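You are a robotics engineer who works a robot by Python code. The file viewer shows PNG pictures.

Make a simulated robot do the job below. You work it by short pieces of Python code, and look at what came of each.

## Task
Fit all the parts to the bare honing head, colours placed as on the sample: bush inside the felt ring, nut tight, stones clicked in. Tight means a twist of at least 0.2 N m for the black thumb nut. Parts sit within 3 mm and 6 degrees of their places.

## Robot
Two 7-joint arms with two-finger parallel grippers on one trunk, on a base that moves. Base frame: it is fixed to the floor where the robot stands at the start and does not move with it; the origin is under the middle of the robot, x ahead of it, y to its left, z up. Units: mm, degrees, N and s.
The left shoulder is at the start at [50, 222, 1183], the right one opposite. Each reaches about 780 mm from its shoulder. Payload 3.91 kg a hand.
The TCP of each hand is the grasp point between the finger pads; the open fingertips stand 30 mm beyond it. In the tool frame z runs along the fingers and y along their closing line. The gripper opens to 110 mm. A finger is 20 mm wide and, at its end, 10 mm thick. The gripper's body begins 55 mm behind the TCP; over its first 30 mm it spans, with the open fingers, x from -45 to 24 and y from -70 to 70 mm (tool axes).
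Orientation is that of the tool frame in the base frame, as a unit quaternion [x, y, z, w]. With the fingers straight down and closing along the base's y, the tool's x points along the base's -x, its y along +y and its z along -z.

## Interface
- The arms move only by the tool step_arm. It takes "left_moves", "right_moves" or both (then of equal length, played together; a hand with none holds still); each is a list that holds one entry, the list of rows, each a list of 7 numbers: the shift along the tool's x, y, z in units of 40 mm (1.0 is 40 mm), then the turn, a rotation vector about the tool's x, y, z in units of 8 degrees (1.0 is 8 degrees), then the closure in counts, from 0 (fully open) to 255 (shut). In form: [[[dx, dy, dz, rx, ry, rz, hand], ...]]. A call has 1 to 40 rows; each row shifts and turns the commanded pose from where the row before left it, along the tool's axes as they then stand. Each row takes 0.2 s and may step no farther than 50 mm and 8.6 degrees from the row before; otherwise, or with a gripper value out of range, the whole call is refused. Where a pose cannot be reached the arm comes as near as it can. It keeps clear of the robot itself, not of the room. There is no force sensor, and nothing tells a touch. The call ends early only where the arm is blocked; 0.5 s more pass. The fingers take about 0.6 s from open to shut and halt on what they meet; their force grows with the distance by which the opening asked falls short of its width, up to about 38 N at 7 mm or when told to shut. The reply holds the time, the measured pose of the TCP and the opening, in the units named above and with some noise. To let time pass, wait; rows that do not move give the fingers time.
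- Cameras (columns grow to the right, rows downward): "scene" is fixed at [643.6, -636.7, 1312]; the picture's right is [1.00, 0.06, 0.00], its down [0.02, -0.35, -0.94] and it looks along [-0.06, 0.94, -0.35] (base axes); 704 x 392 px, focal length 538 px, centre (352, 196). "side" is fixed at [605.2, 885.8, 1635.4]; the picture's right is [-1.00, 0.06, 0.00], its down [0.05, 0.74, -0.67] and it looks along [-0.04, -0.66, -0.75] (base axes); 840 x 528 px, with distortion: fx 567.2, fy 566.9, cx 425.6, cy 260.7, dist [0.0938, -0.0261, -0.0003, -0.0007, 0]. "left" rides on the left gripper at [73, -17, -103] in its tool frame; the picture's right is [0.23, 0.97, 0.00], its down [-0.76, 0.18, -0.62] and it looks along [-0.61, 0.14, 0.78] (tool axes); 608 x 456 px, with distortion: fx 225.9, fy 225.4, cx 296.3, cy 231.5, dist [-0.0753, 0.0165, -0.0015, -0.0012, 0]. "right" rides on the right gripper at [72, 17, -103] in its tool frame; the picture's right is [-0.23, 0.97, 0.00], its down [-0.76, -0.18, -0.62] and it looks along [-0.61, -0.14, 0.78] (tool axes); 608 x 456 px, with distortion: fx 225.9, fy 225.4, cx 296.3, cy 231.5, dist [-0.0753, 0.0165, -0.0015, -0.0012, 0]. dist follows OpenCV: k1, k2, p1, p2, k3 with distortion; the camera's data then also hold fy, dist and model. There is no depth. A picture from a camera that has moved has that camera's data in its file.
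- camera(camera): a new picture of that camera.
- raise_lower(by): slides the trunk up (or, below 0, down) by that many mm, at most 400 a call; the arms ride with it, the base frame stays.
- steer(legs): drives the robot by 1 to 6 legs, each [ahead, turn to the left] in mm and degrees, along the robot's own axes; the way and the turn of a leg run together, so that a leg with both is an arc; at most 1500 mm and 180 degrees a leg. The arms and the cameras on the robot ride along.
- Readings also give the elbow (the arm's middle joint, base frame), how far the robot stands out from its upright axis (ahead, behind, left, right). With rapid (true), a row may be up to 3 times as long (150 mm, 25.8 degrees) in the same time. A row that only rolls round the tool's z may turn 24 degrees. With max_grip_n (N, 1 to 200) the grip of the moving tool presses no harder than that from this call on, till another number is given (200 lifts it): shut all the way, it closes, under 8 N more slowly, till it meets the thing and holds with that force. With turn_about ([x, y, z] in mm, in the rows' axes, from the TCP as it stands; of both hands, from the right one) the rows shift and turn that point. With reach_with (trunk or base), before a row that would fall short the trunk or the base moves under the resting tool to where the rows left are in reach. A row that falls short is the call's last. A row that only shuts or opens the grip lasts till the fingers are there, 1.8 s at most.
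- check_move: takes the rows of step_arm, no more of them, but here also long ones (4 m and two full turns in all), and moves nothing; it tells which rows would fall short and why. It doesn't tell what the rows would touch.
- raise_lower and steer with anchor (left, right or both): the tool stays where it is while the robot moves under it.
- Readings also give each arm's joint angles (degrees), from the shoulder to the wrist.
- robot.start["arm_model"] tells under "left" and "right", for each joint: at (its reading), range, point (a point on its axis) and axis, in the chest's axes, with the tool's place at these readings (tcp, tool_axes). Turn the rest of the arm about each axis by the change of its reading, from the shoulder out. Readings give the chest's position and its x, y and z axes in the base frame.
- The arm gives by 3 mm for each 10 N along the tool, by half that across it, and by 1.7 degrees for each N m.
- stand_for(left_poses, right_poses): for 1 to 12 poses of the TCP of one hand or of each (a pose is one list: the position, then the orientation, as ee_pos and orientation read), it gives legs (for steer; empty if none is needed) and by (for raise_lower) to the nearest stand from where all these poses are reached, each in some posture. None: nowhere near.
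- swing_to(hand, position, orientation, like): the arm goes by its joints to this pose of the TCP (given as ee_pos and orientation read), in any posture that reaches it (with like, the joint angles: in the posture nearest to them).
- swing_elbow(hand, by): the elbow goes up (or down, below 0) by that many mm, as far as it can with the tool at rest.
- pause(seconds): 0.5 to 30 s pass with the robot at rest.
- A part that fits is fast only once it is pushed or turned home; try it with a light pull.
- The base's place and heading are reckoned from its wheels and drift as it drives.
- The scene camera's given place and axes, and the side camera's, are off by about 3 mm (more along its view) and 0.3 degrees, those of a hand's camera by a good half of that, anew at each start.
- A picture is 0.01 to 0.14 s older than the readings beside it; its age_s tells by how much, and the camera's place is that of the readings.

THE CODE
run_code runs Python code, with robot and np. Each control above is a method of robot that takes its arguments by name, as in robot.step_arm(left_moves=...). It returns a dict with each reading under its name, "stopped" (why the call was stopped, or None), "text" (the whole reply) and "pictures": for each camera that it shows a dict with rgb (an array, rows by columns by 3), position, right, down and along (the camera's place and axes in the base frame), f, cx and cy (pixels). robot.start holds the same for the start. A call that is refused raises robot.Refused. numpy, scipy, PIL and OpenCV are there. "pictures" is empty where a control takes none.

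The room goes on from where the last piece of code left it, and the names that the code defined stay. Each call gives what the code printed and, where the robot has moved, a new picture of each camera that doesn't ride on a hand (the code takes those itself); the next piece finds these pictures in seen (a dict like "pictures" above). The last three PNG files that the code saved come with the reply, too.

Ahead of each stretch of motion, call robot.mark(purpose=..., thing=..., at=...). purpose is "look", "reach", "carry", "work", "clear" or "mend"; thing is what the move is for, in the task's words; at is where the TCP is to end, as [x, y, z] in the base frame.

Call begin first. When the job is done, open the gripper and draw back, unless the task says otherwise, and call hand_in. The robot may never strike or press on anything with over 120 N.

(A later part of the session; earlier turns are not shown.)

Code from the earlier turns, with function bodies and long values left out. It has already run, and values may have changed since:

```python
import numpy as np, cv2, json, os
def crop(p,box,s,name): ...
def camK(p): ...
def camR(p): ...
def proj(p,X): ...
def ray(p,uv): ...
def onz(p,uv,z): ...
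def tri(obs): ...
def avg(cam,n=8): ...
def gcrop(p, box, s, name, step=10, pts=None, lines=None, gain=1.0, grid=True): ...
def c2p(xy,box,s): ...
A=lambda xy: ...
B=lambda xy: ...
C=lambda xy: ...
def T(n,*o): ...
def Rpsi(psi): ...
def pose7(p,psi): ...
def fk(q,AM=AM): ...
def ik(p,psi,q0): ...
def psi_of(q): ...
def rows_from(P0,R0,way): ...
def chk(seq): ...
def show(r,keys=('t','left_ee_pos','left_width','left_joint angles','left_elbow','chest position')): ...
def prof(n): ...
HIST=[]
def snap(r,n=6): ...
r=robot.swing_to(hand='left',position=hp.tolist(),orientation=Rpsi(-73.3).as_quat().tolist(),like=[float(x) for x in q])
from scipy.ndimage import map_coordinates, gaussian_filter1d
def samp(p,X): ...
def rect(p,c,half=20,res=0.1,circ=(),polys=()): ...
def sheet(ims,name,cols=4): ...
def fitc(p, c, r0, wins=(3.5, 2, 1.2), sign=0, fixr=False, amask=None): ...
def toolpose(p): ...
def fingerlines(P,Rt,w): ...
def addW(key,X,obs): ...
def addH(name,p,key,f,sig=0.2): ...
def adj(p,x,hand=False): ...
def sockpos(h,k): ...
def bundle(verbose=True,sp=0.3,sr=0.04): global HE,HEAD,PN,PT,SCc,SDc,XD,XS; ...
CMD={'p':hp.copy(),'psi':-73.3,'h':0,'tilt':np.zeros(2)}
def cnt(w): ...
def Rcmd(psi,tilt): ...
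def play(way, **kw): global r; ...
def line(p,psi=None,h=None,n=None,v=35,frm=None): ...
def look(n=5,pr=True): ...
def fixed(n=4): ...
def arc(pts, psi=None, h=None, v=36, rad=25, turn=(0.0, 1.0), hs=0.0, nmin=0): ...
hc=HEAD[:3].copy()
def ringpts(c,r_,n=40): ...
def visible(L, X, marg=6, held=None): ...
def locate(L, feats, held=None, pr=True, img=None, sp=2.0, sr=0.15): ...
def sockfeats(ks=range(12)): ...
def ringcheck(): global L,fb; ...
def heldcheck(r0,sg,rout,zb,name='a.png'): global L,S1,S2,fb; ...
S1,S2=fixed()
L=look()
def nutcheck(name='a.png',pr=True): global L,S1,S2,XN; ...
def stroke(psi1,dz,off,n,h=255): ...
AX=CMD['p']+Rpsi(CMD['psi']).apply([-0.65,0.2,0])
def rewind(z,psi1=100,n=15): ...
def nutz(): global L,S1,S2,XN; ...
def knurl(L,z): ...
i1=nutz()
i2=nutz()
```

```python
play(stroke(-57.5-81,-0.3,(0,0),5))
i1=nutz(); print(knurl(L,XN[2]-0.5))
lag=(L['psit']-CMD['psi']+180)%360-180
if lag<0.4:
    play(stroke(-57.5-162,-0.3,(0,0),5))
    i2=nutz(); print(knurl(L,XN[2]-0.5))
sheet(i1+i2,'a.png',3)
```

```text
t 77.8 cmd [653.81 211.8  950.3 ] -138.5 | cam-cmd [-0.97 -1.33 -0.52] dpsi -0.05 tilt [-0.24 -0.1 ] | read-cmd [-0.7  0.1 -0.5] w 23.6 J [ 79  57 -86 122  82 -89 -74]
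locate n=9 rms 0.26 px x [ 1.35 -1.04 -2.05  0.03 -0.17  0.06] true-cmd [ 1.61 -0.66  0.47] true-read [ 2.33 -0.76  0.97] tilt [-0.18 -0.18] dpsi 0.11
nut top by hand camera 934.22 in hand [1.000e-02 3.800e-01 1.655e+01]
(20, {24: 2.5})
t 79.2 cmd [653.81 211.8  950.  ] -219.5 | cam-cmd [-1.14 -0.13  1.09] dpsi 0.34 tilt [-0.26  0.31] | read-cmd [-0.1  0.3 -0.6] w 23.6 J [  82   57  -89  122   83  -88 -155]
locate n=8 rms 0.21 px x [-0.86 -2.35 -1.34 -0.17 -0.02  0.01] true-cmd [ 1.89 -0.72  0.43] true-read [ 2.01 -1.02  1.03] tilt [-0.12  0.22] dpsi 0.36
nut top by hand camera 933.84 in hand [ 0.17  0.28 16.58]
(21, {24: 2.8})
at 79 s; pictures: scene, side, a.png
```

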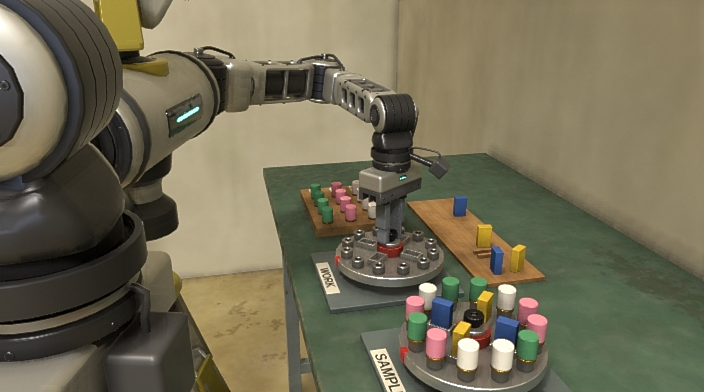

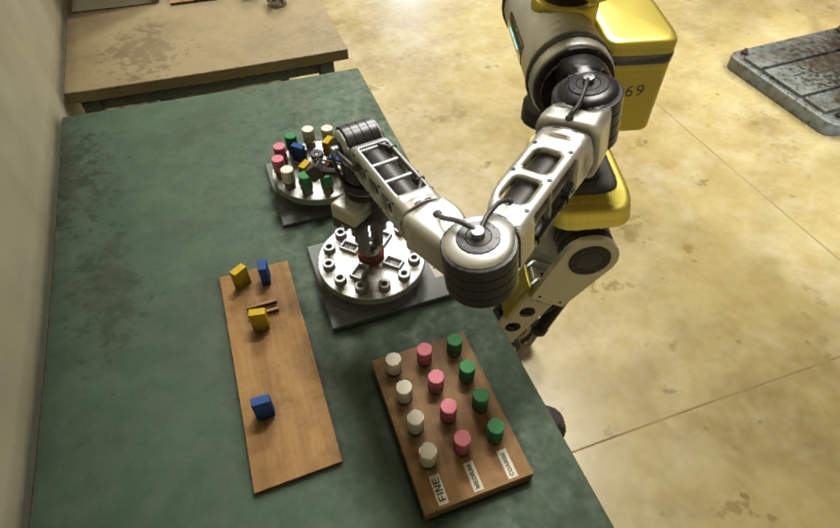

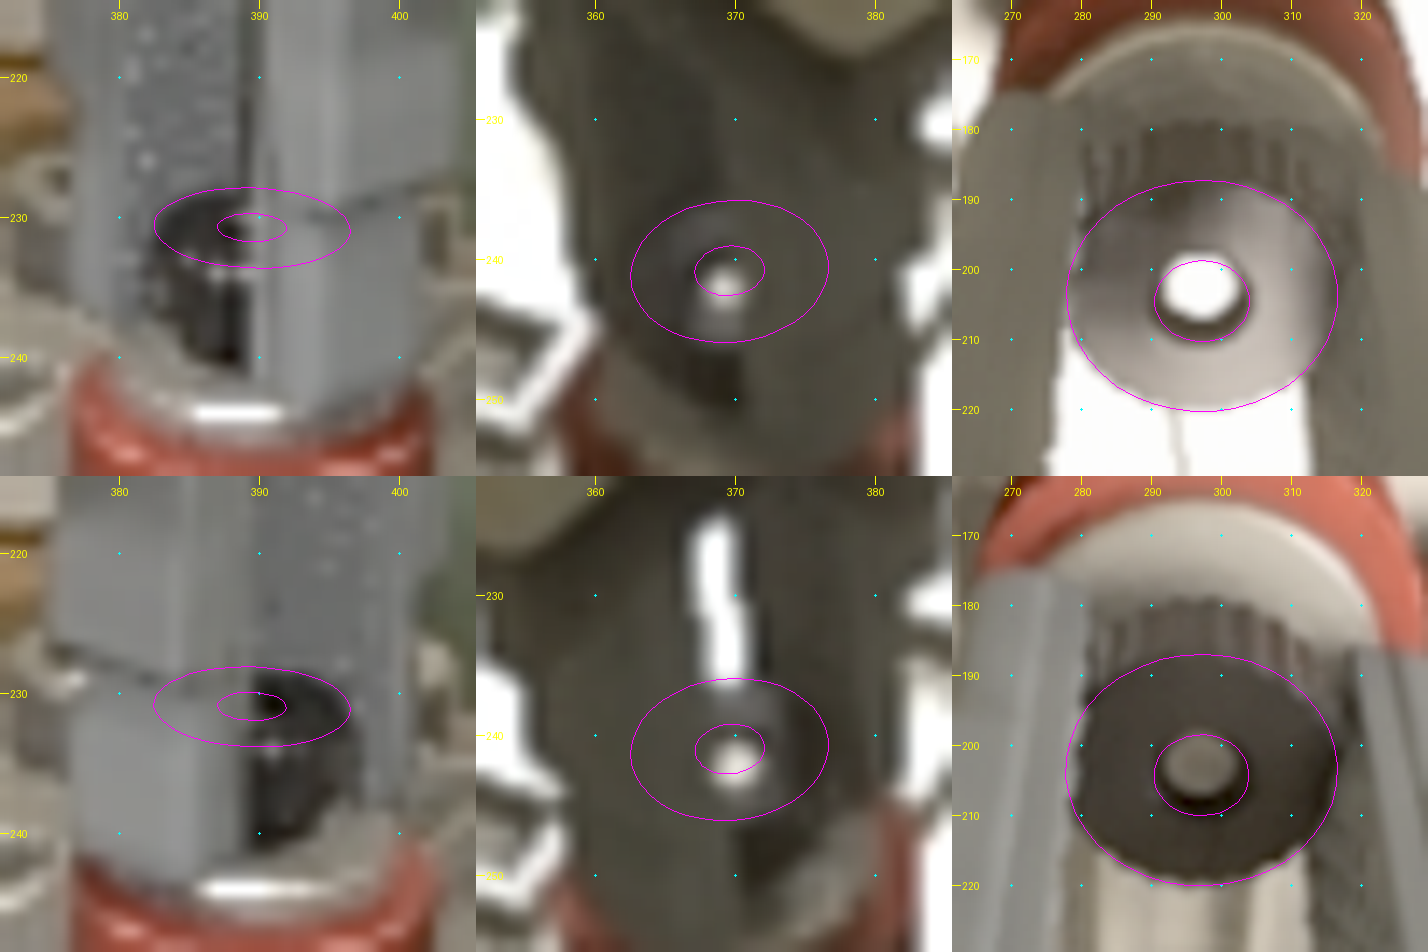

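```python
play(stroke(-232,0,(0,0),2))
i1=nutz(); print(knurl(L,XN[2]-0.5), psi_of(r['left_orientation'])-(-232+360))
sheet(i2+i1,'a.png',3)
```

```text
t 80.0 cmd [653.81 211.8  950.  ] -232.0 | cam-cmd [-0.95  0.62 -0.47] dpsi -0.21 tilt [-0.2   0.27] | read-cmd [ 0.1  0.4 -0.7] w 23.6 J [  82   57  -89  122   83  -88 -168]
locate n=9 rms 0.25 px x [-1.03 -1.8  -2.81 -0.04 -0.12  0.21] true-cmd [ 2.06 -0.8   0.53] true-read [ 1.97 -1.2   1.23] tilt [-0.15  0.28] dpsi 0.03
nut top by hand camera 933.94 in hand [ 0.08  0.32 16.59]
(22, {24: 3.1}) -0.054391995000500515
at 80 s; pictures: scene, side, a.png
```

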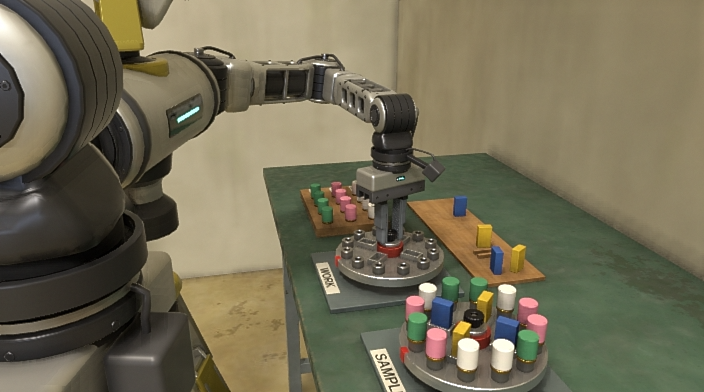

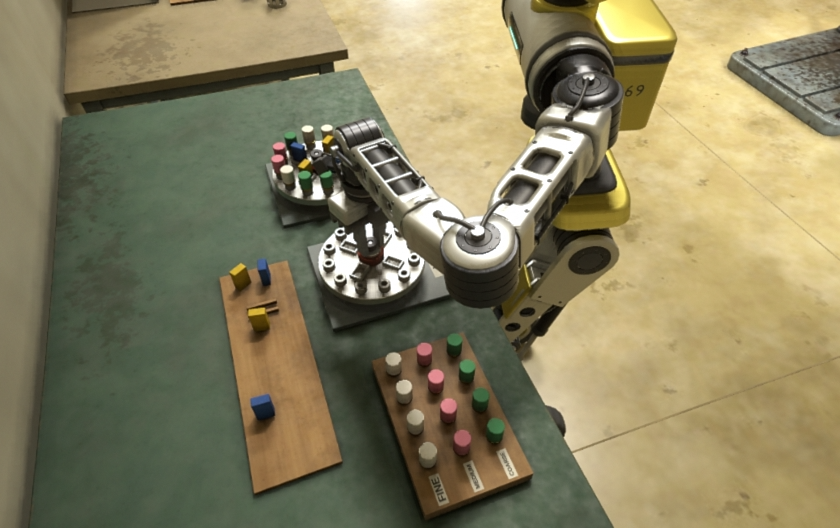

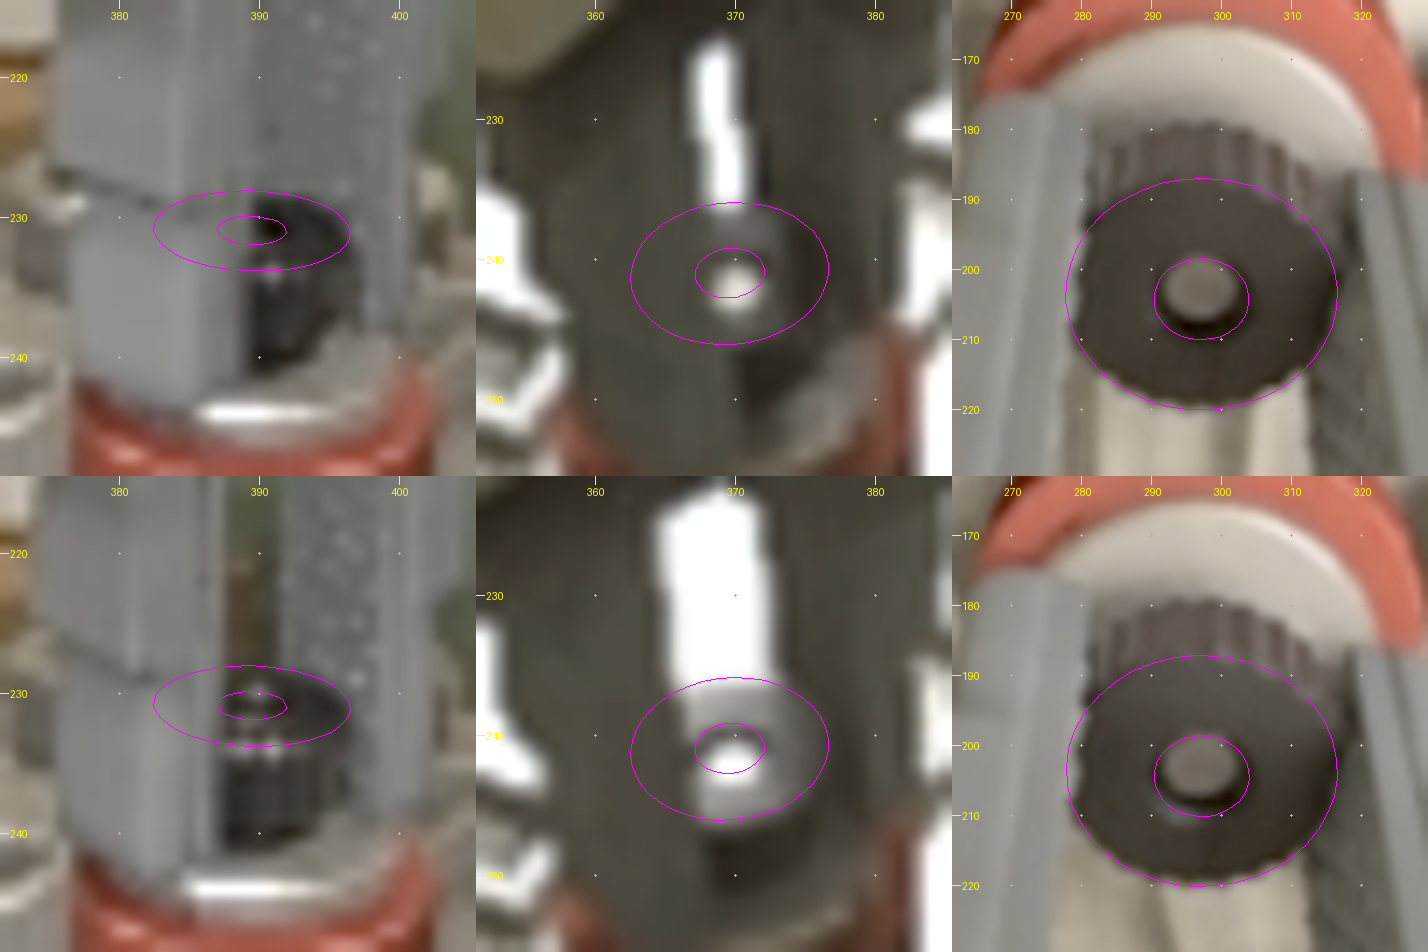

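```python
play(rewind(950.0)+[(np.array([AX[0],AX[1],950.0]),100,255)],max_grip_n=20)
ims=nutz(); k0=knurl(L,XN[2]-0.5); print(k0)
for i in range(3):
    play(stroke(CMD['psi']-45,-0.12,(0,0),3))
    ims+=nutz(); k1=knurl(L,XN[2]-0.5); lag=(L['psit']-CMD['psi']+180)%360-180; print(k1,'lag %.2f'%lag)
    dk=(k1[1][24]-k0[1][24]+7.5)%15-7.5; k0=k1
    if lag>0.45 or abs(dk)>3.5: break
sheet(ims[-9:],'a.png',3)
```

```text
t 84.2 cmd [653.81 211.8  950.  ] 100 | cam-cmd [ 0.33 -1.87 -0.62] dpsi 0.10 tilt [0.   0.15] | read-cmd [-0.  -0.5 -0.3] w 24.9 J [ 72  57 -78 122  80 -93 164]
locate n=9 rms 0.18 px x [-1.84 -0.64 -1.3   0.08 -0.08 -0.09] true-cmd [ 2.31 -2.29  0.1 ] true-read [ 2.32 -1.79  0.4 ] tilt [-0.14  0.18] dpsi 0.07
nut top by hand camera 934.23 in hand [-1.32  0.23 15.88]
(22, {24: 0.3})
t 85.2 cmd [653.81 211.8  949.88] 55.0 | cam-cmd [-1.18 -1.45 -0.86] dpsi 0.10 tilt [-0.05  0.04] | read-cmd [-0.4 -0.4 -0.4] w 24.9 J [ 74  57 -81 122  81 -91 119]
locate n=9 rms 0.19 px x [-2.7   0.59 -0.8   0.12 -0.1   0.09] true-cmd [ 1.2  -2.22  0.28] true-read [ 1.61 -1.82  0.66] tilt [-0.03  0.15] dpsi 0.24
nut top by hand camera 934.22 in hand [-1.34  0.17 15.94]
(21, {24: 14.8}) lag 0.24
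t 86.2 cmd [653.81 211.8  949.76] 10.0 | cam-cmd [-0.98 -0.91  0.13] dpsi 0.19 tilt [ 0.02 -0.05] | read-cmd [-0.2 -0.5 -1.3] w 24.9 J [ 75  57 -81 122  81 -91  74]
locate n=9 rms 0.25 px x [-1.63  0.99  0.76 -0.02 -0.29  0.06] true-cmd [ 0.53 -1.36  0.13] true-read [ 0.75 -0.86  1.39] tilt [-0.08  0.11] dpsi 0.42
nut top by hand camera 933.67 in hand [-1.35  0.1  16.22]
(20, {24: 14.4}) lag 0.42
t 87.2 cmd [653.81 211.8  949.64] -35.0 | cam-cmd [-1.41 -1.63  0.64] dpsi 0.04 tilt [-0.09  0.04] | read-cmd [-0.  -0.1 -1.1] w 24.9 J [ 76  57 -83 122  82 -90  29]
locate n=8 rms 0.17 px x [ 1.1   0.79  1.46 -0.03 -0.33  0.06] true-cmd [ 0.64 -0.47 -0.05] true-read [ 0.66 -0.37  1.09] tilt [-0.03  0.26] dpsi 0.30
nut top by hand camera 933.20 in hand [-1.3   0.2  16.38]
(20, {24: 14.7}) lag 0.30
at 87 s; pictures: scene, side, a.png
```

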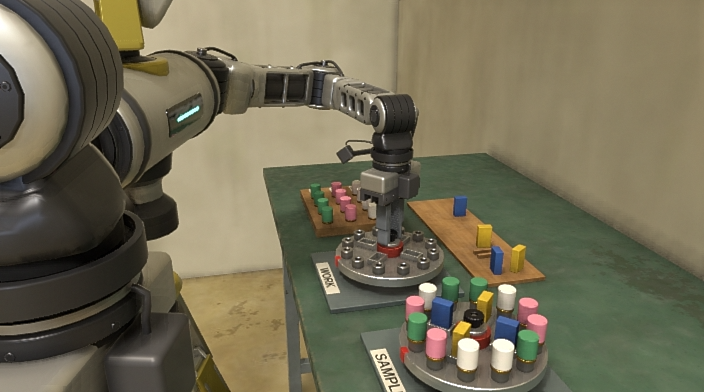

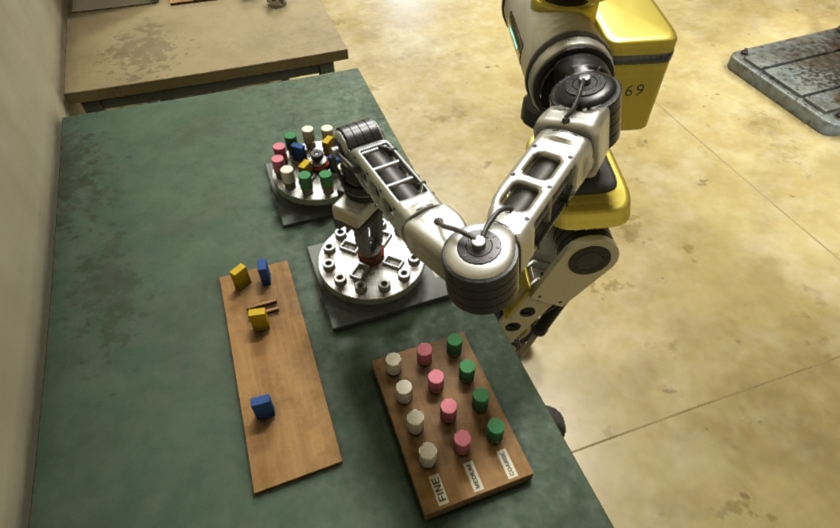

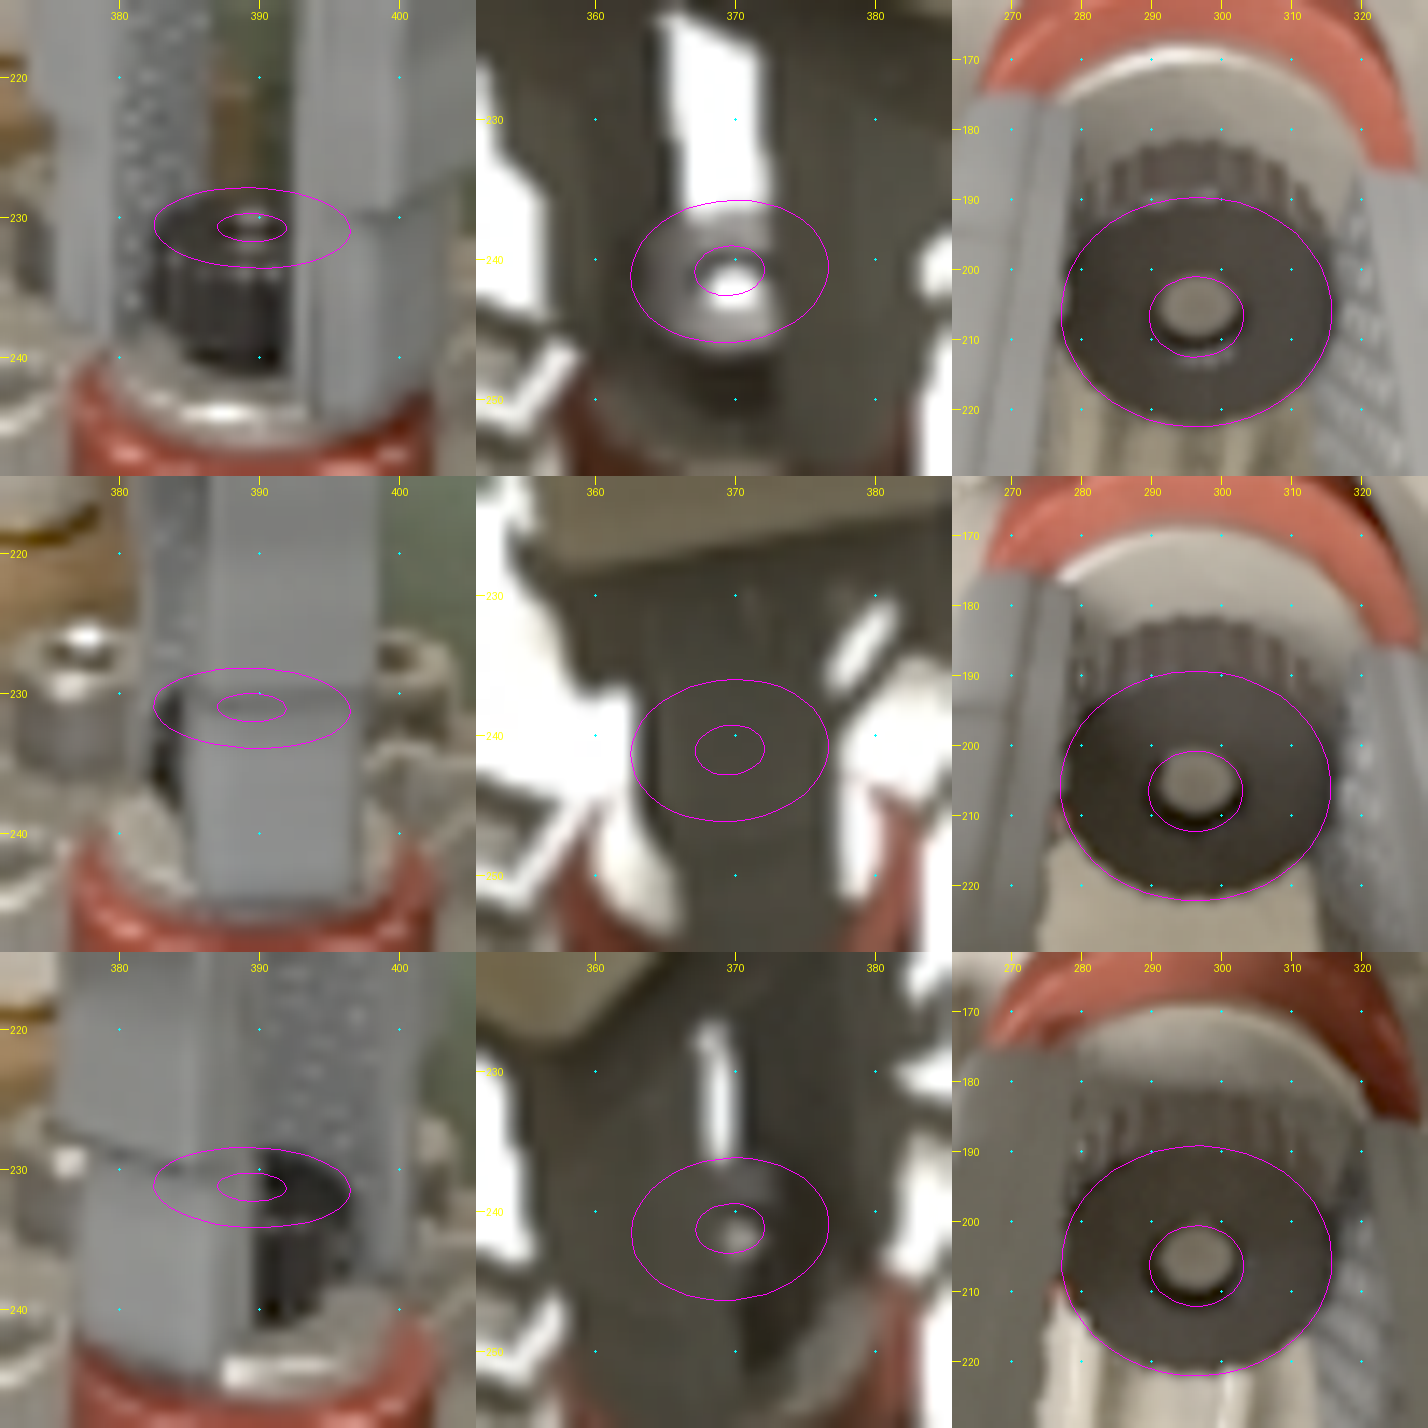

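```python
ims=[]
for i in range(3):
    play(stroke(CMD['psi']-24.5,-0.05,(0,0),2))
    ims+=nutz(); k1=knurl(L,XN[2]-0.5); lag=(L['psit']-CMD['psi']+180)%360-180; print(k1,'lag %.2f'%lag)
    dk=(k1[1][24]-k0[1][24]+7.5)%15-7.5; k0=k1
    if lag>0.6 or abs(dk)>3: break
sheet(ims[-9:],'a.png',3)
```

```text
t 88.1 cmd [653.81 211.8  949.59] -59.5 | cam-cmd [ 0.17 -0.33 -0.59] dpsi 0.20 tilt [-0.1   0.01] | read-cmd [ 0.1  0.  -1.1] w 24.9 J [ 76  57 -83 122  82 -90   5]
locate n=9 rms 0.19 px x [ 0.16  0.48 -0.21  0.03 -0.29 -0.1 ] true-cmd [ 0.96  0.01 -0.08] true-read [0.87 0.01 1.01] tilt [0.13 0.18] dpsi 0.30
nut top by hand camera 933.11 in hand [-1.32  0.17 16.41]
(20, {24: 0.1}) lag 0.30
t 89.1 cmd [653.81 211.8  949.54] -84.0 | cam-cmd [ 0.4 -2.3 -1. ] dpsi -0.28 tilt [-0.19 -0.1 ] | read-cmd [-0.1 -1.7 -1. ] w 23.5 J [ 78  57 -85 122  82 -89 -20]
locate n=8 rms 0.17 px x [ 0.86 -0.17 -1.31  0.11 -0.32 -0.01] true-cmd [ 1.64 -1.06  0.05] true-read [1.75 0.64 1.09] tilt [ 0.09 -0.11] dpsi -0.09
nut top by hand camera 933.10 in hand [ 0.1   0.16 16.5 ]
(20, {24: 1.7}) lag -0.09
t 89.8 cmd [653.81 211.8  949.49] -108.5 | cam-cmd [-0.2  -1.44 -1.12] dpsi 0.66 tilt [-0.01  0.02] | read-cmd [-0.3 -0.7 -0.2] w 24.6 J [ 78  57 -85 122  82 -89 -44]
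locate n=9 rms 0.26 px x [ 1.5  -0.6  -1.87  0.05 -0.18  0.1 ] true-cmd [ 1.81 -0.05  0.04] true-read [2.12 0.65 0.23] tilt [ 0.06 -0.03] dpsi 0.85
nut top by hand camera 933.05 in hand [-0.88  0.27 16.48]
(20, {24: 12.1}) lag 0.85
at 90 s; pictures: scene, side, a.png
```

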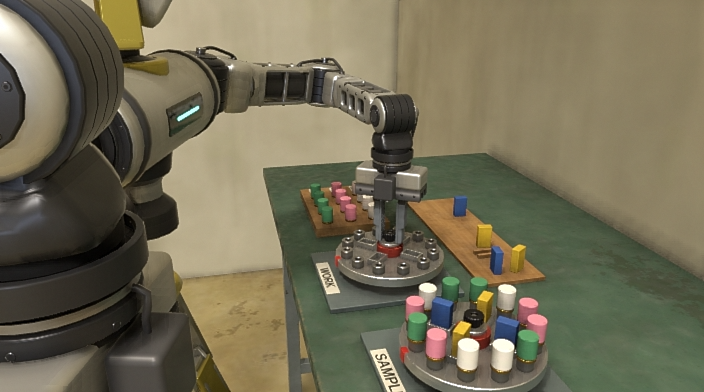

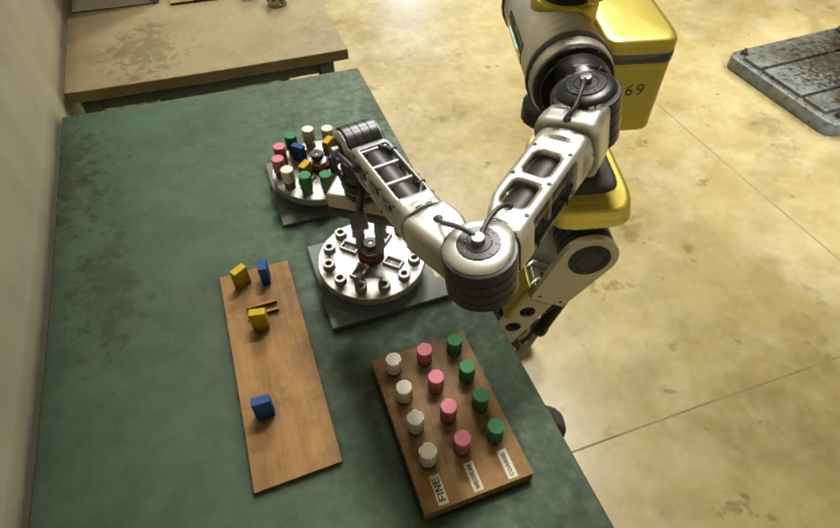

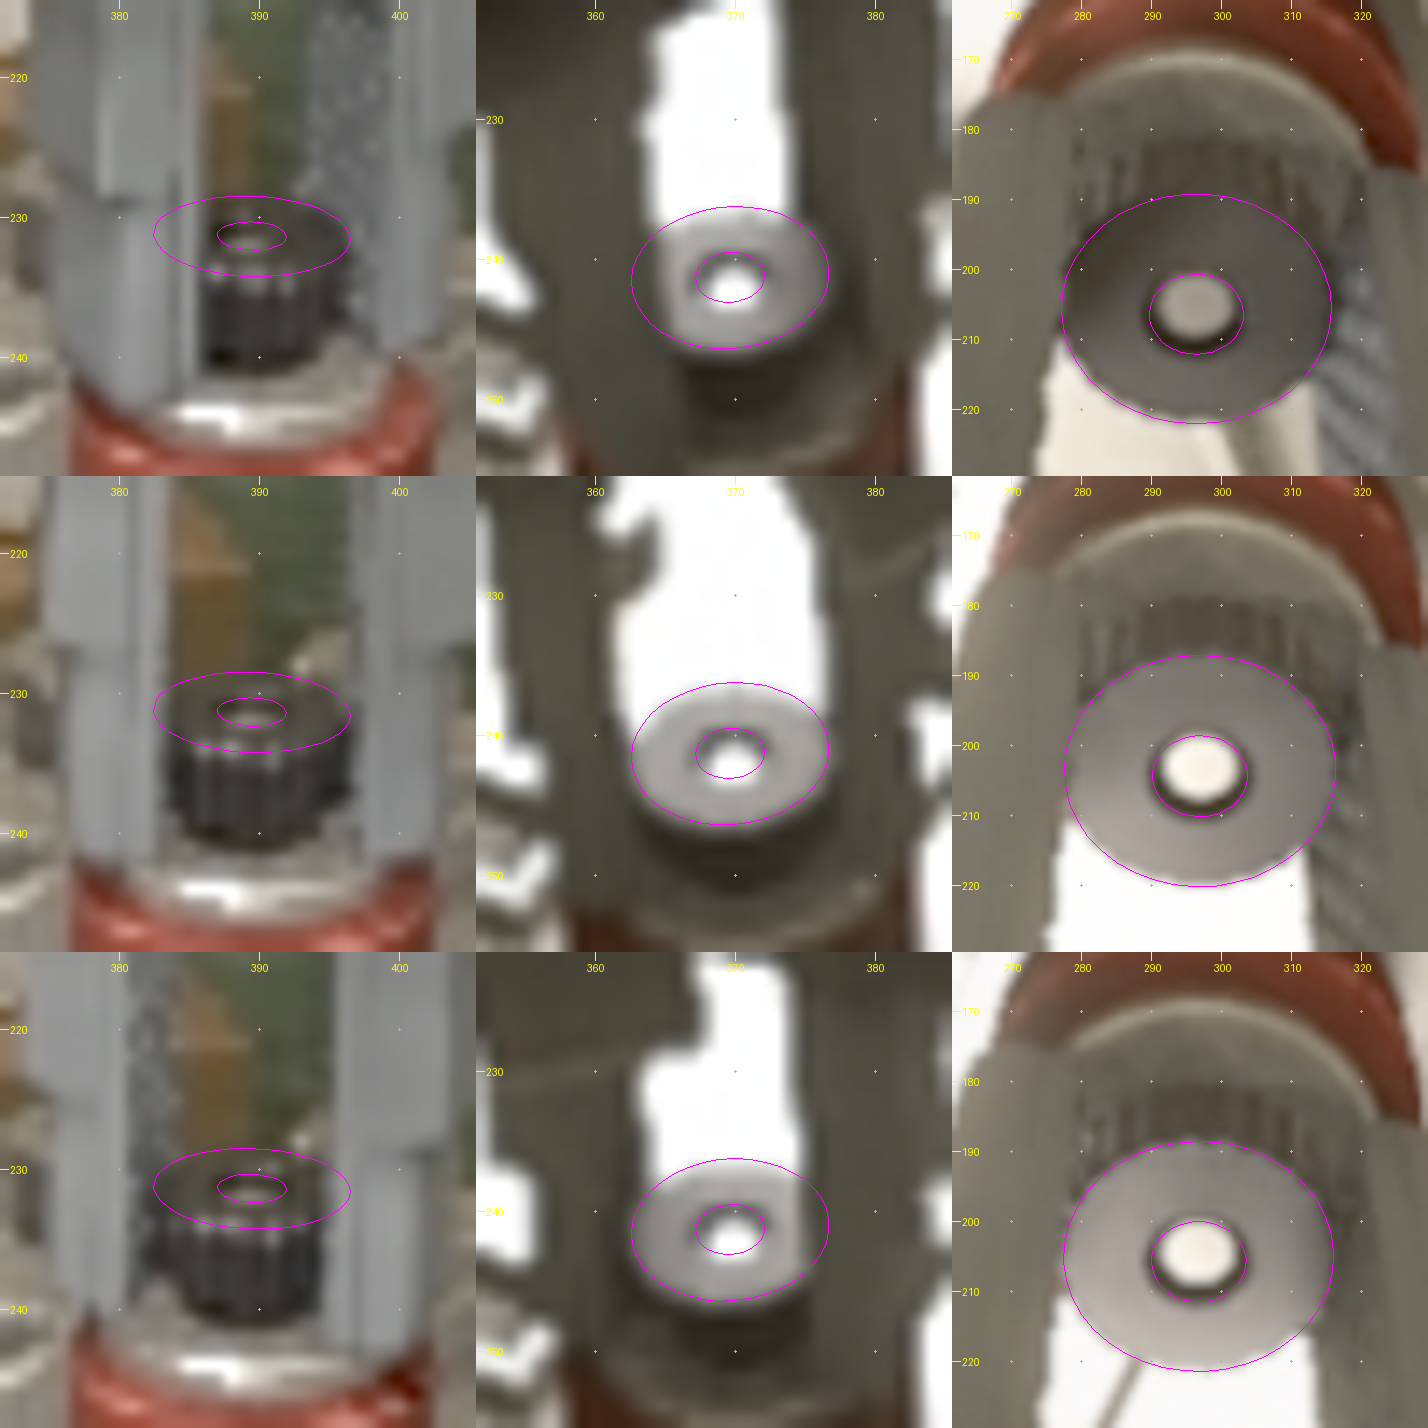

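```python
print('reading lag',(psi_of(r['left_orientation'])-CMD['psi']+180)%360-180, r['left_joint angles'])
r=robot.pause(seconds=0.5)
ims=nutz(); print(knurl(L,XN[2]-0.5),'reading lag',(psi_of(r['left_orientation'])-CMD['psi']+180)%360-180)
```

```text
reading lag 0.5209963186489404 [78.3, 57.3, -85.3, 122.0, 81.9, -89.0, -43.6]
t 90.3 cmd [653.81 211.8  949.49] -108.5 | cam-cmd [ 0.24 -1.35  0.23] dpsi 0.30 tilt [-0.06 -0.01] | read-cmd [-0.3 -0.7 -0.2] w 24.6 J [ 78  57 -85 122  82 -89 -44]
locate n=7 rms 0.08 px x [ 1.42 -1.42 -0.9   0.07 -0.05 -0.05] true-cmd [1.91 0.06 0.14] true-read [2.22 0.76 0.33] tilt [-0.   -0.08] dpsi 0.30
nut top by hand camera 932.97 in hand [-1.    0.23 16.65]
(20, {24: 11.8}) reading lag 0.3610378662572771
at 90 s; pictures: scene, side
```

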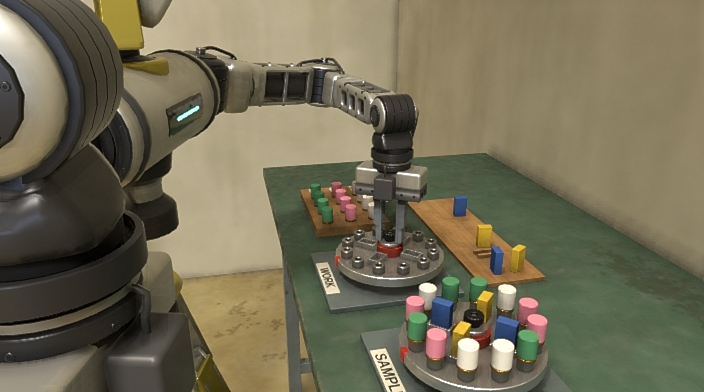

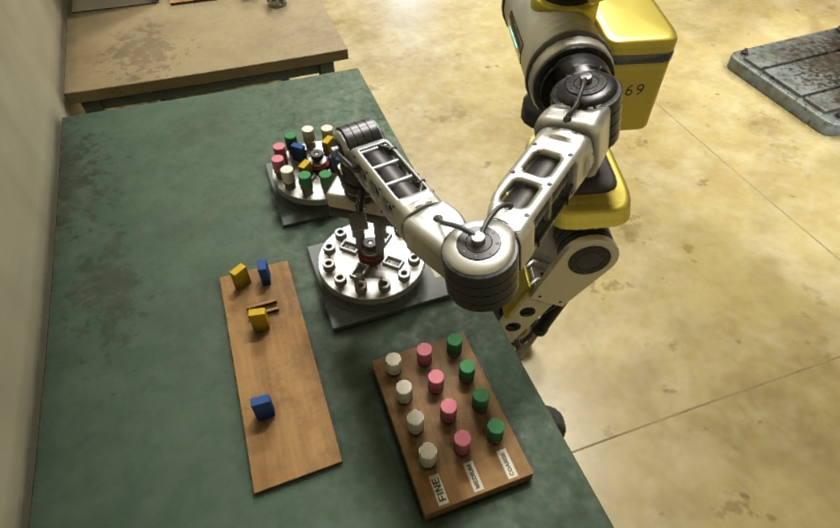

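```python
k0=knurl(L,XN[2]-0.5)
W=[(CMD['p'],CMD['psi'],255)]+stroke(CMD['psi']-24.5,0,(0,0),4); W+=[W[-1]]*2
play(W,max_grip_n=34)
ims+=nutz(); print(k0,knurl(L,XN[2]-0.5),'reading lag',(psi_of(r['left_orientation'])-CMD['psi']+180)%360-180)
sheet(ims,'a.png',3)
```

```text
t 91.7 cmd [653.81 211.8  949.49] -133.0 | cam-cmd [ 0.41 -0.91  0.26] dpsi 0.10 tilt [-0.09  0.27] | read-cmd [ 0.7  1.  -1.7] w 24.5 J [ 79  57 -87 122  82 -88 -69]
locate n=8 rms 0.24 px x [ 1.23 -1.84 -1.39 -0.09 -0.07 -0.05] true-cmd [2.84 0.54 0.1 ] true-read [ 2.15 -0.46  1.79] tilt [0.03 0.3 ] dpsi 0.10
nut top by hand camera 933.02 in hand [-1.88  0.34 16.55]
(20, {24: 11.8}) (20, {24: 5.5}) reading lag 0.028736092169623362
at 92 s; pictures: scene, side, a.png
```

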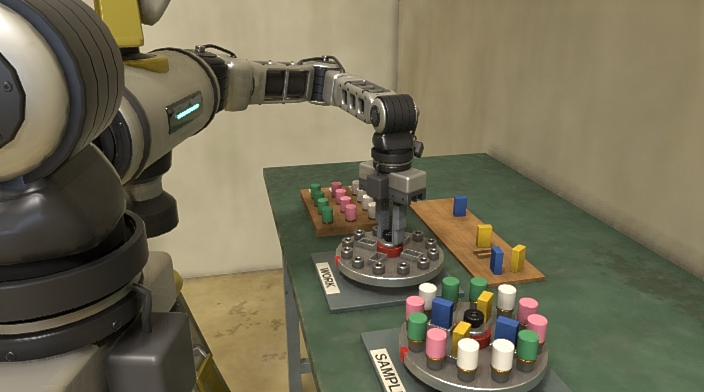

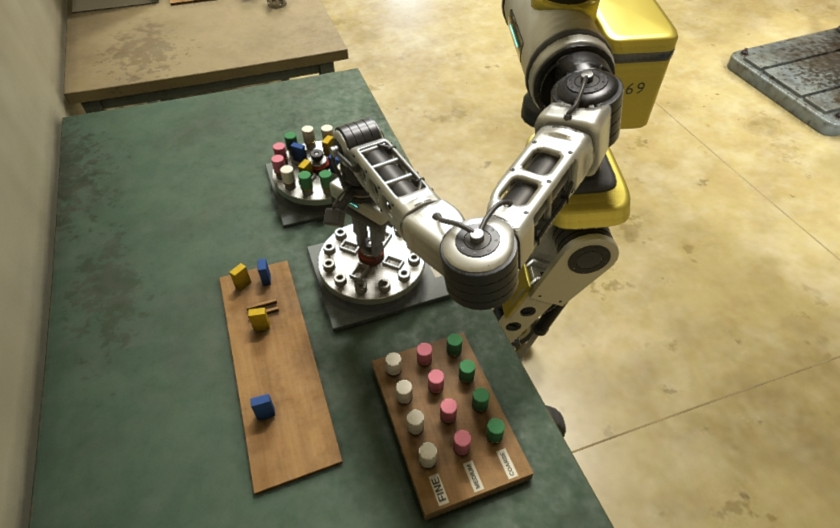

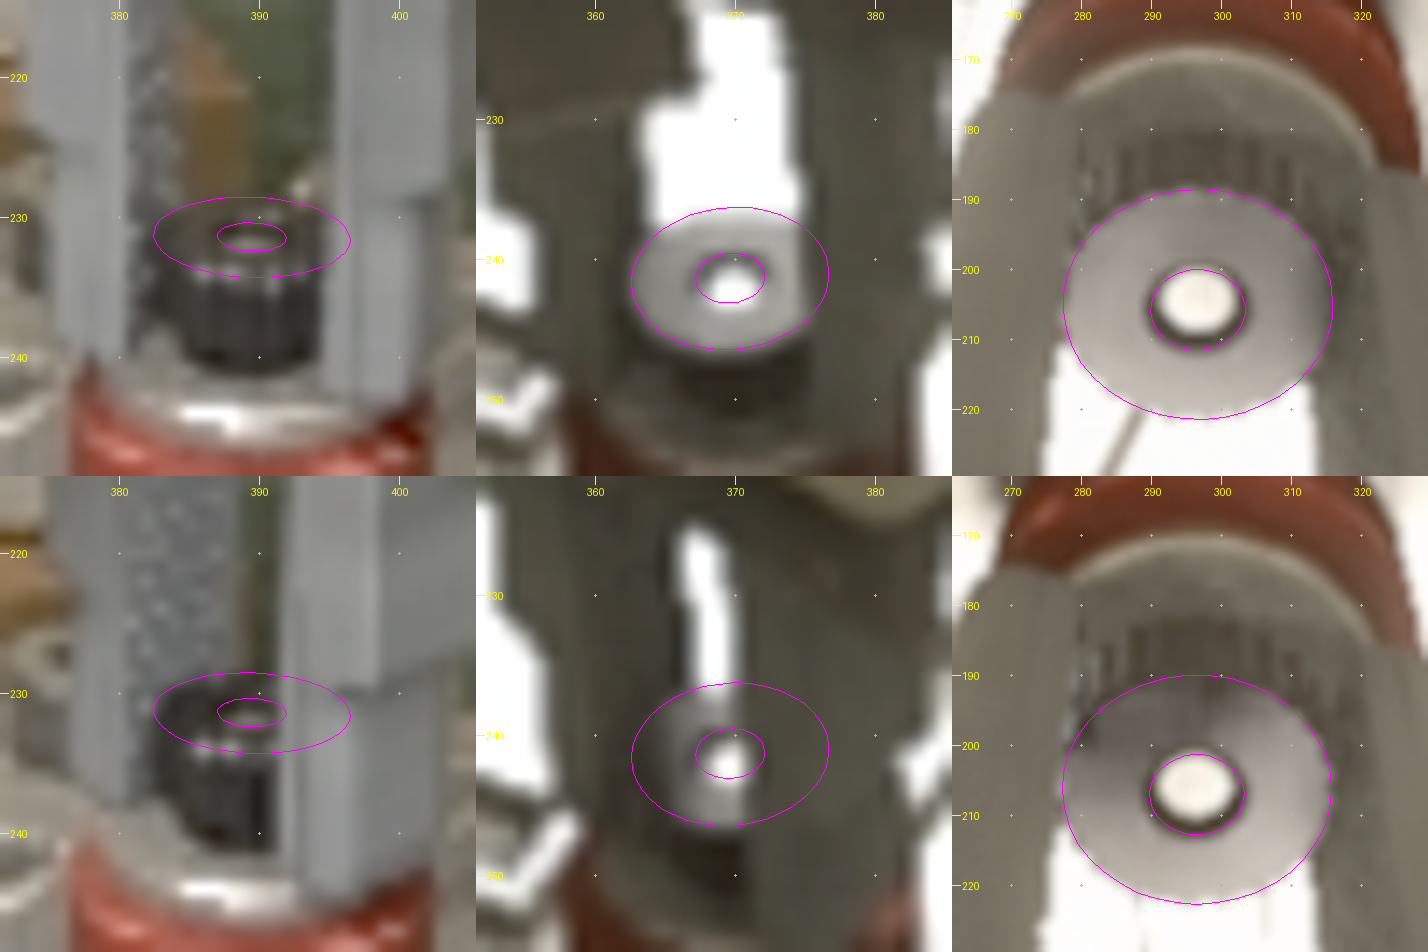

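```python
k0=knurl(L,XN[2]-0.5); Sprev=S1
play(stroke(CMD['psi']-8,0,(0,0),2))
ims=ims[-3:]+nutz(); print(k0,knurl(L,XN[2]-0.5),'reading lag',(psi_of(r['left_orientation'])-CMD['psi']+180)%360-180, L['age_s'])
sheet(ims,'a.png',3)
```

```text
t 92.5 cmd [653.81 211.8  949.49] -141.0 | cam-cmd [ 0.14 -0.72  0.16] dpsi -0.02 tilt [-0.24  0.24] | read-cmd [ 0.3  0.6 -1.8] w 23.7 J [ 79  57 -87 122  82 -88 -77]
locate n=9 rms 0.26 px x [ 1.22 -1.43 -1.3  -0.08 -0.12 -0.07] true-cmd [2.59 0.   0.17] true-read [ 2.31 -0.6   1.96] tilt [-0.08  0.22] dpsi 0.01
nut top by hand camera 933.22 in hand [-1.24  0.34 16.44]
(20, {24: 5.5}) (20, {24: 14.4}) reading lag -0.10079205570002614 0.048
at 93 s; pictures: scene, side, a.png
```

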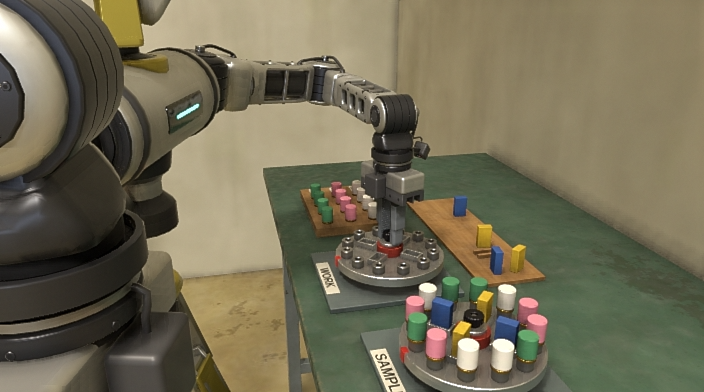

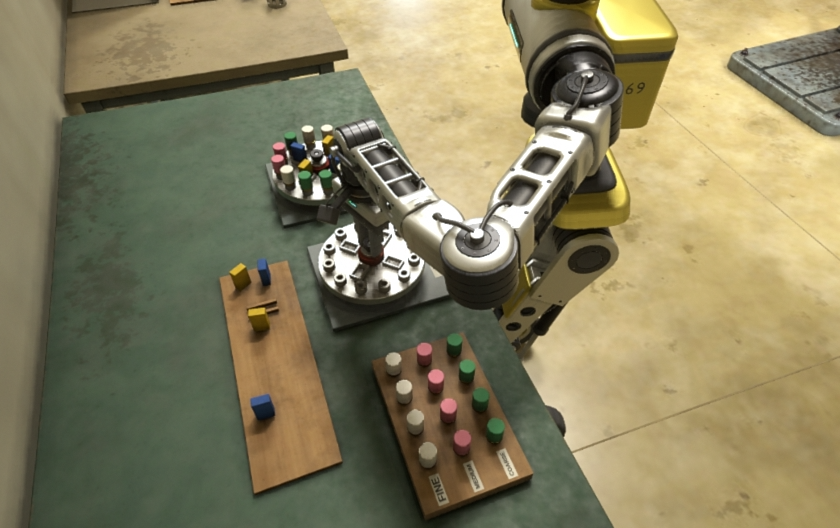

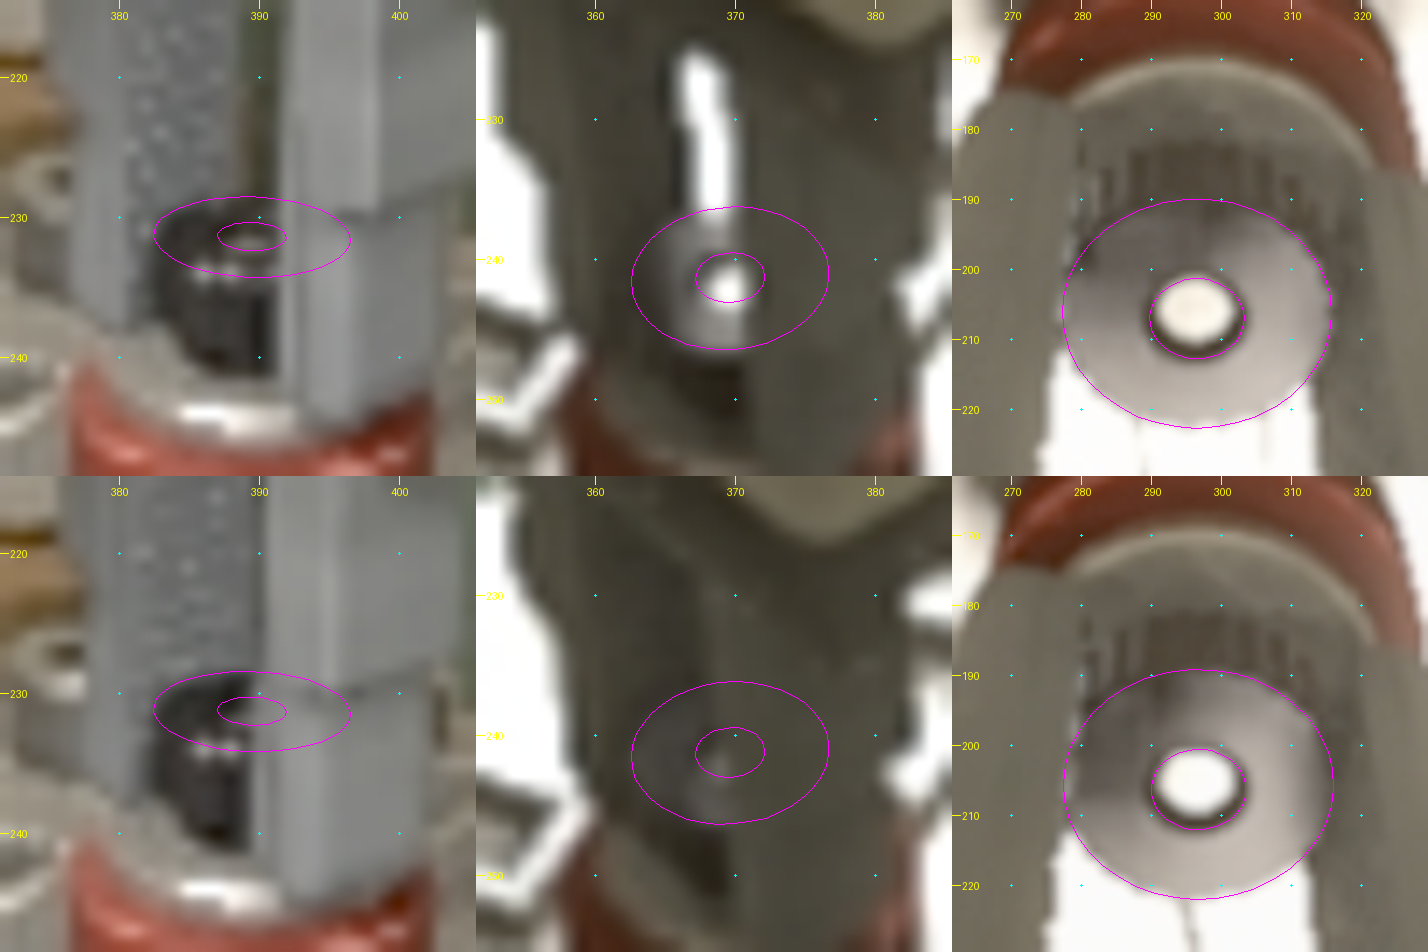

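```python
k0=knurl(L,XN[2]-0.5)
W=stroke(CMD['psi']-6.5,0,(0,0),2)
play(W)
ims=ims[-3:]+nutz(); print(k0,knurl(L,XN[2]-0.5),'reading lag',(psi_of(r['left_orientation'])-CMD['psi']+180)%360-180, L['age_s'])
sheet(ims,'a.png',3)
```

```text
t 93.3 cmd [653.81 211.8  949.49] -147.5 | cam-cmd [ 0.65 -1.54  0.16] dpsi 0.63 tilt [-0.25 -0.03] | read-cmd [ 0.4  0.6 -1.7] w 23.5 J [ 79  57 -86 122  82 -88 -83]
locate n=9 rms 0.22 px x [ 0.01 -1.79 -1.65 -0.07 -0.17  0.02] true-cmd [2.7  0.03 0.24] true-read [ 2.32 -0.57  1.93] tilt [-0.11 -0.07] dpsi 0.75
nut top by hand camera 933.28 in hand [-1.26  0.36 16.45]
(20, {24: 14.4}) (21, {24: 3.9}) reading lag 0.602304776181569 0.017
at 93 s; pictures: scene, side, a.png
```

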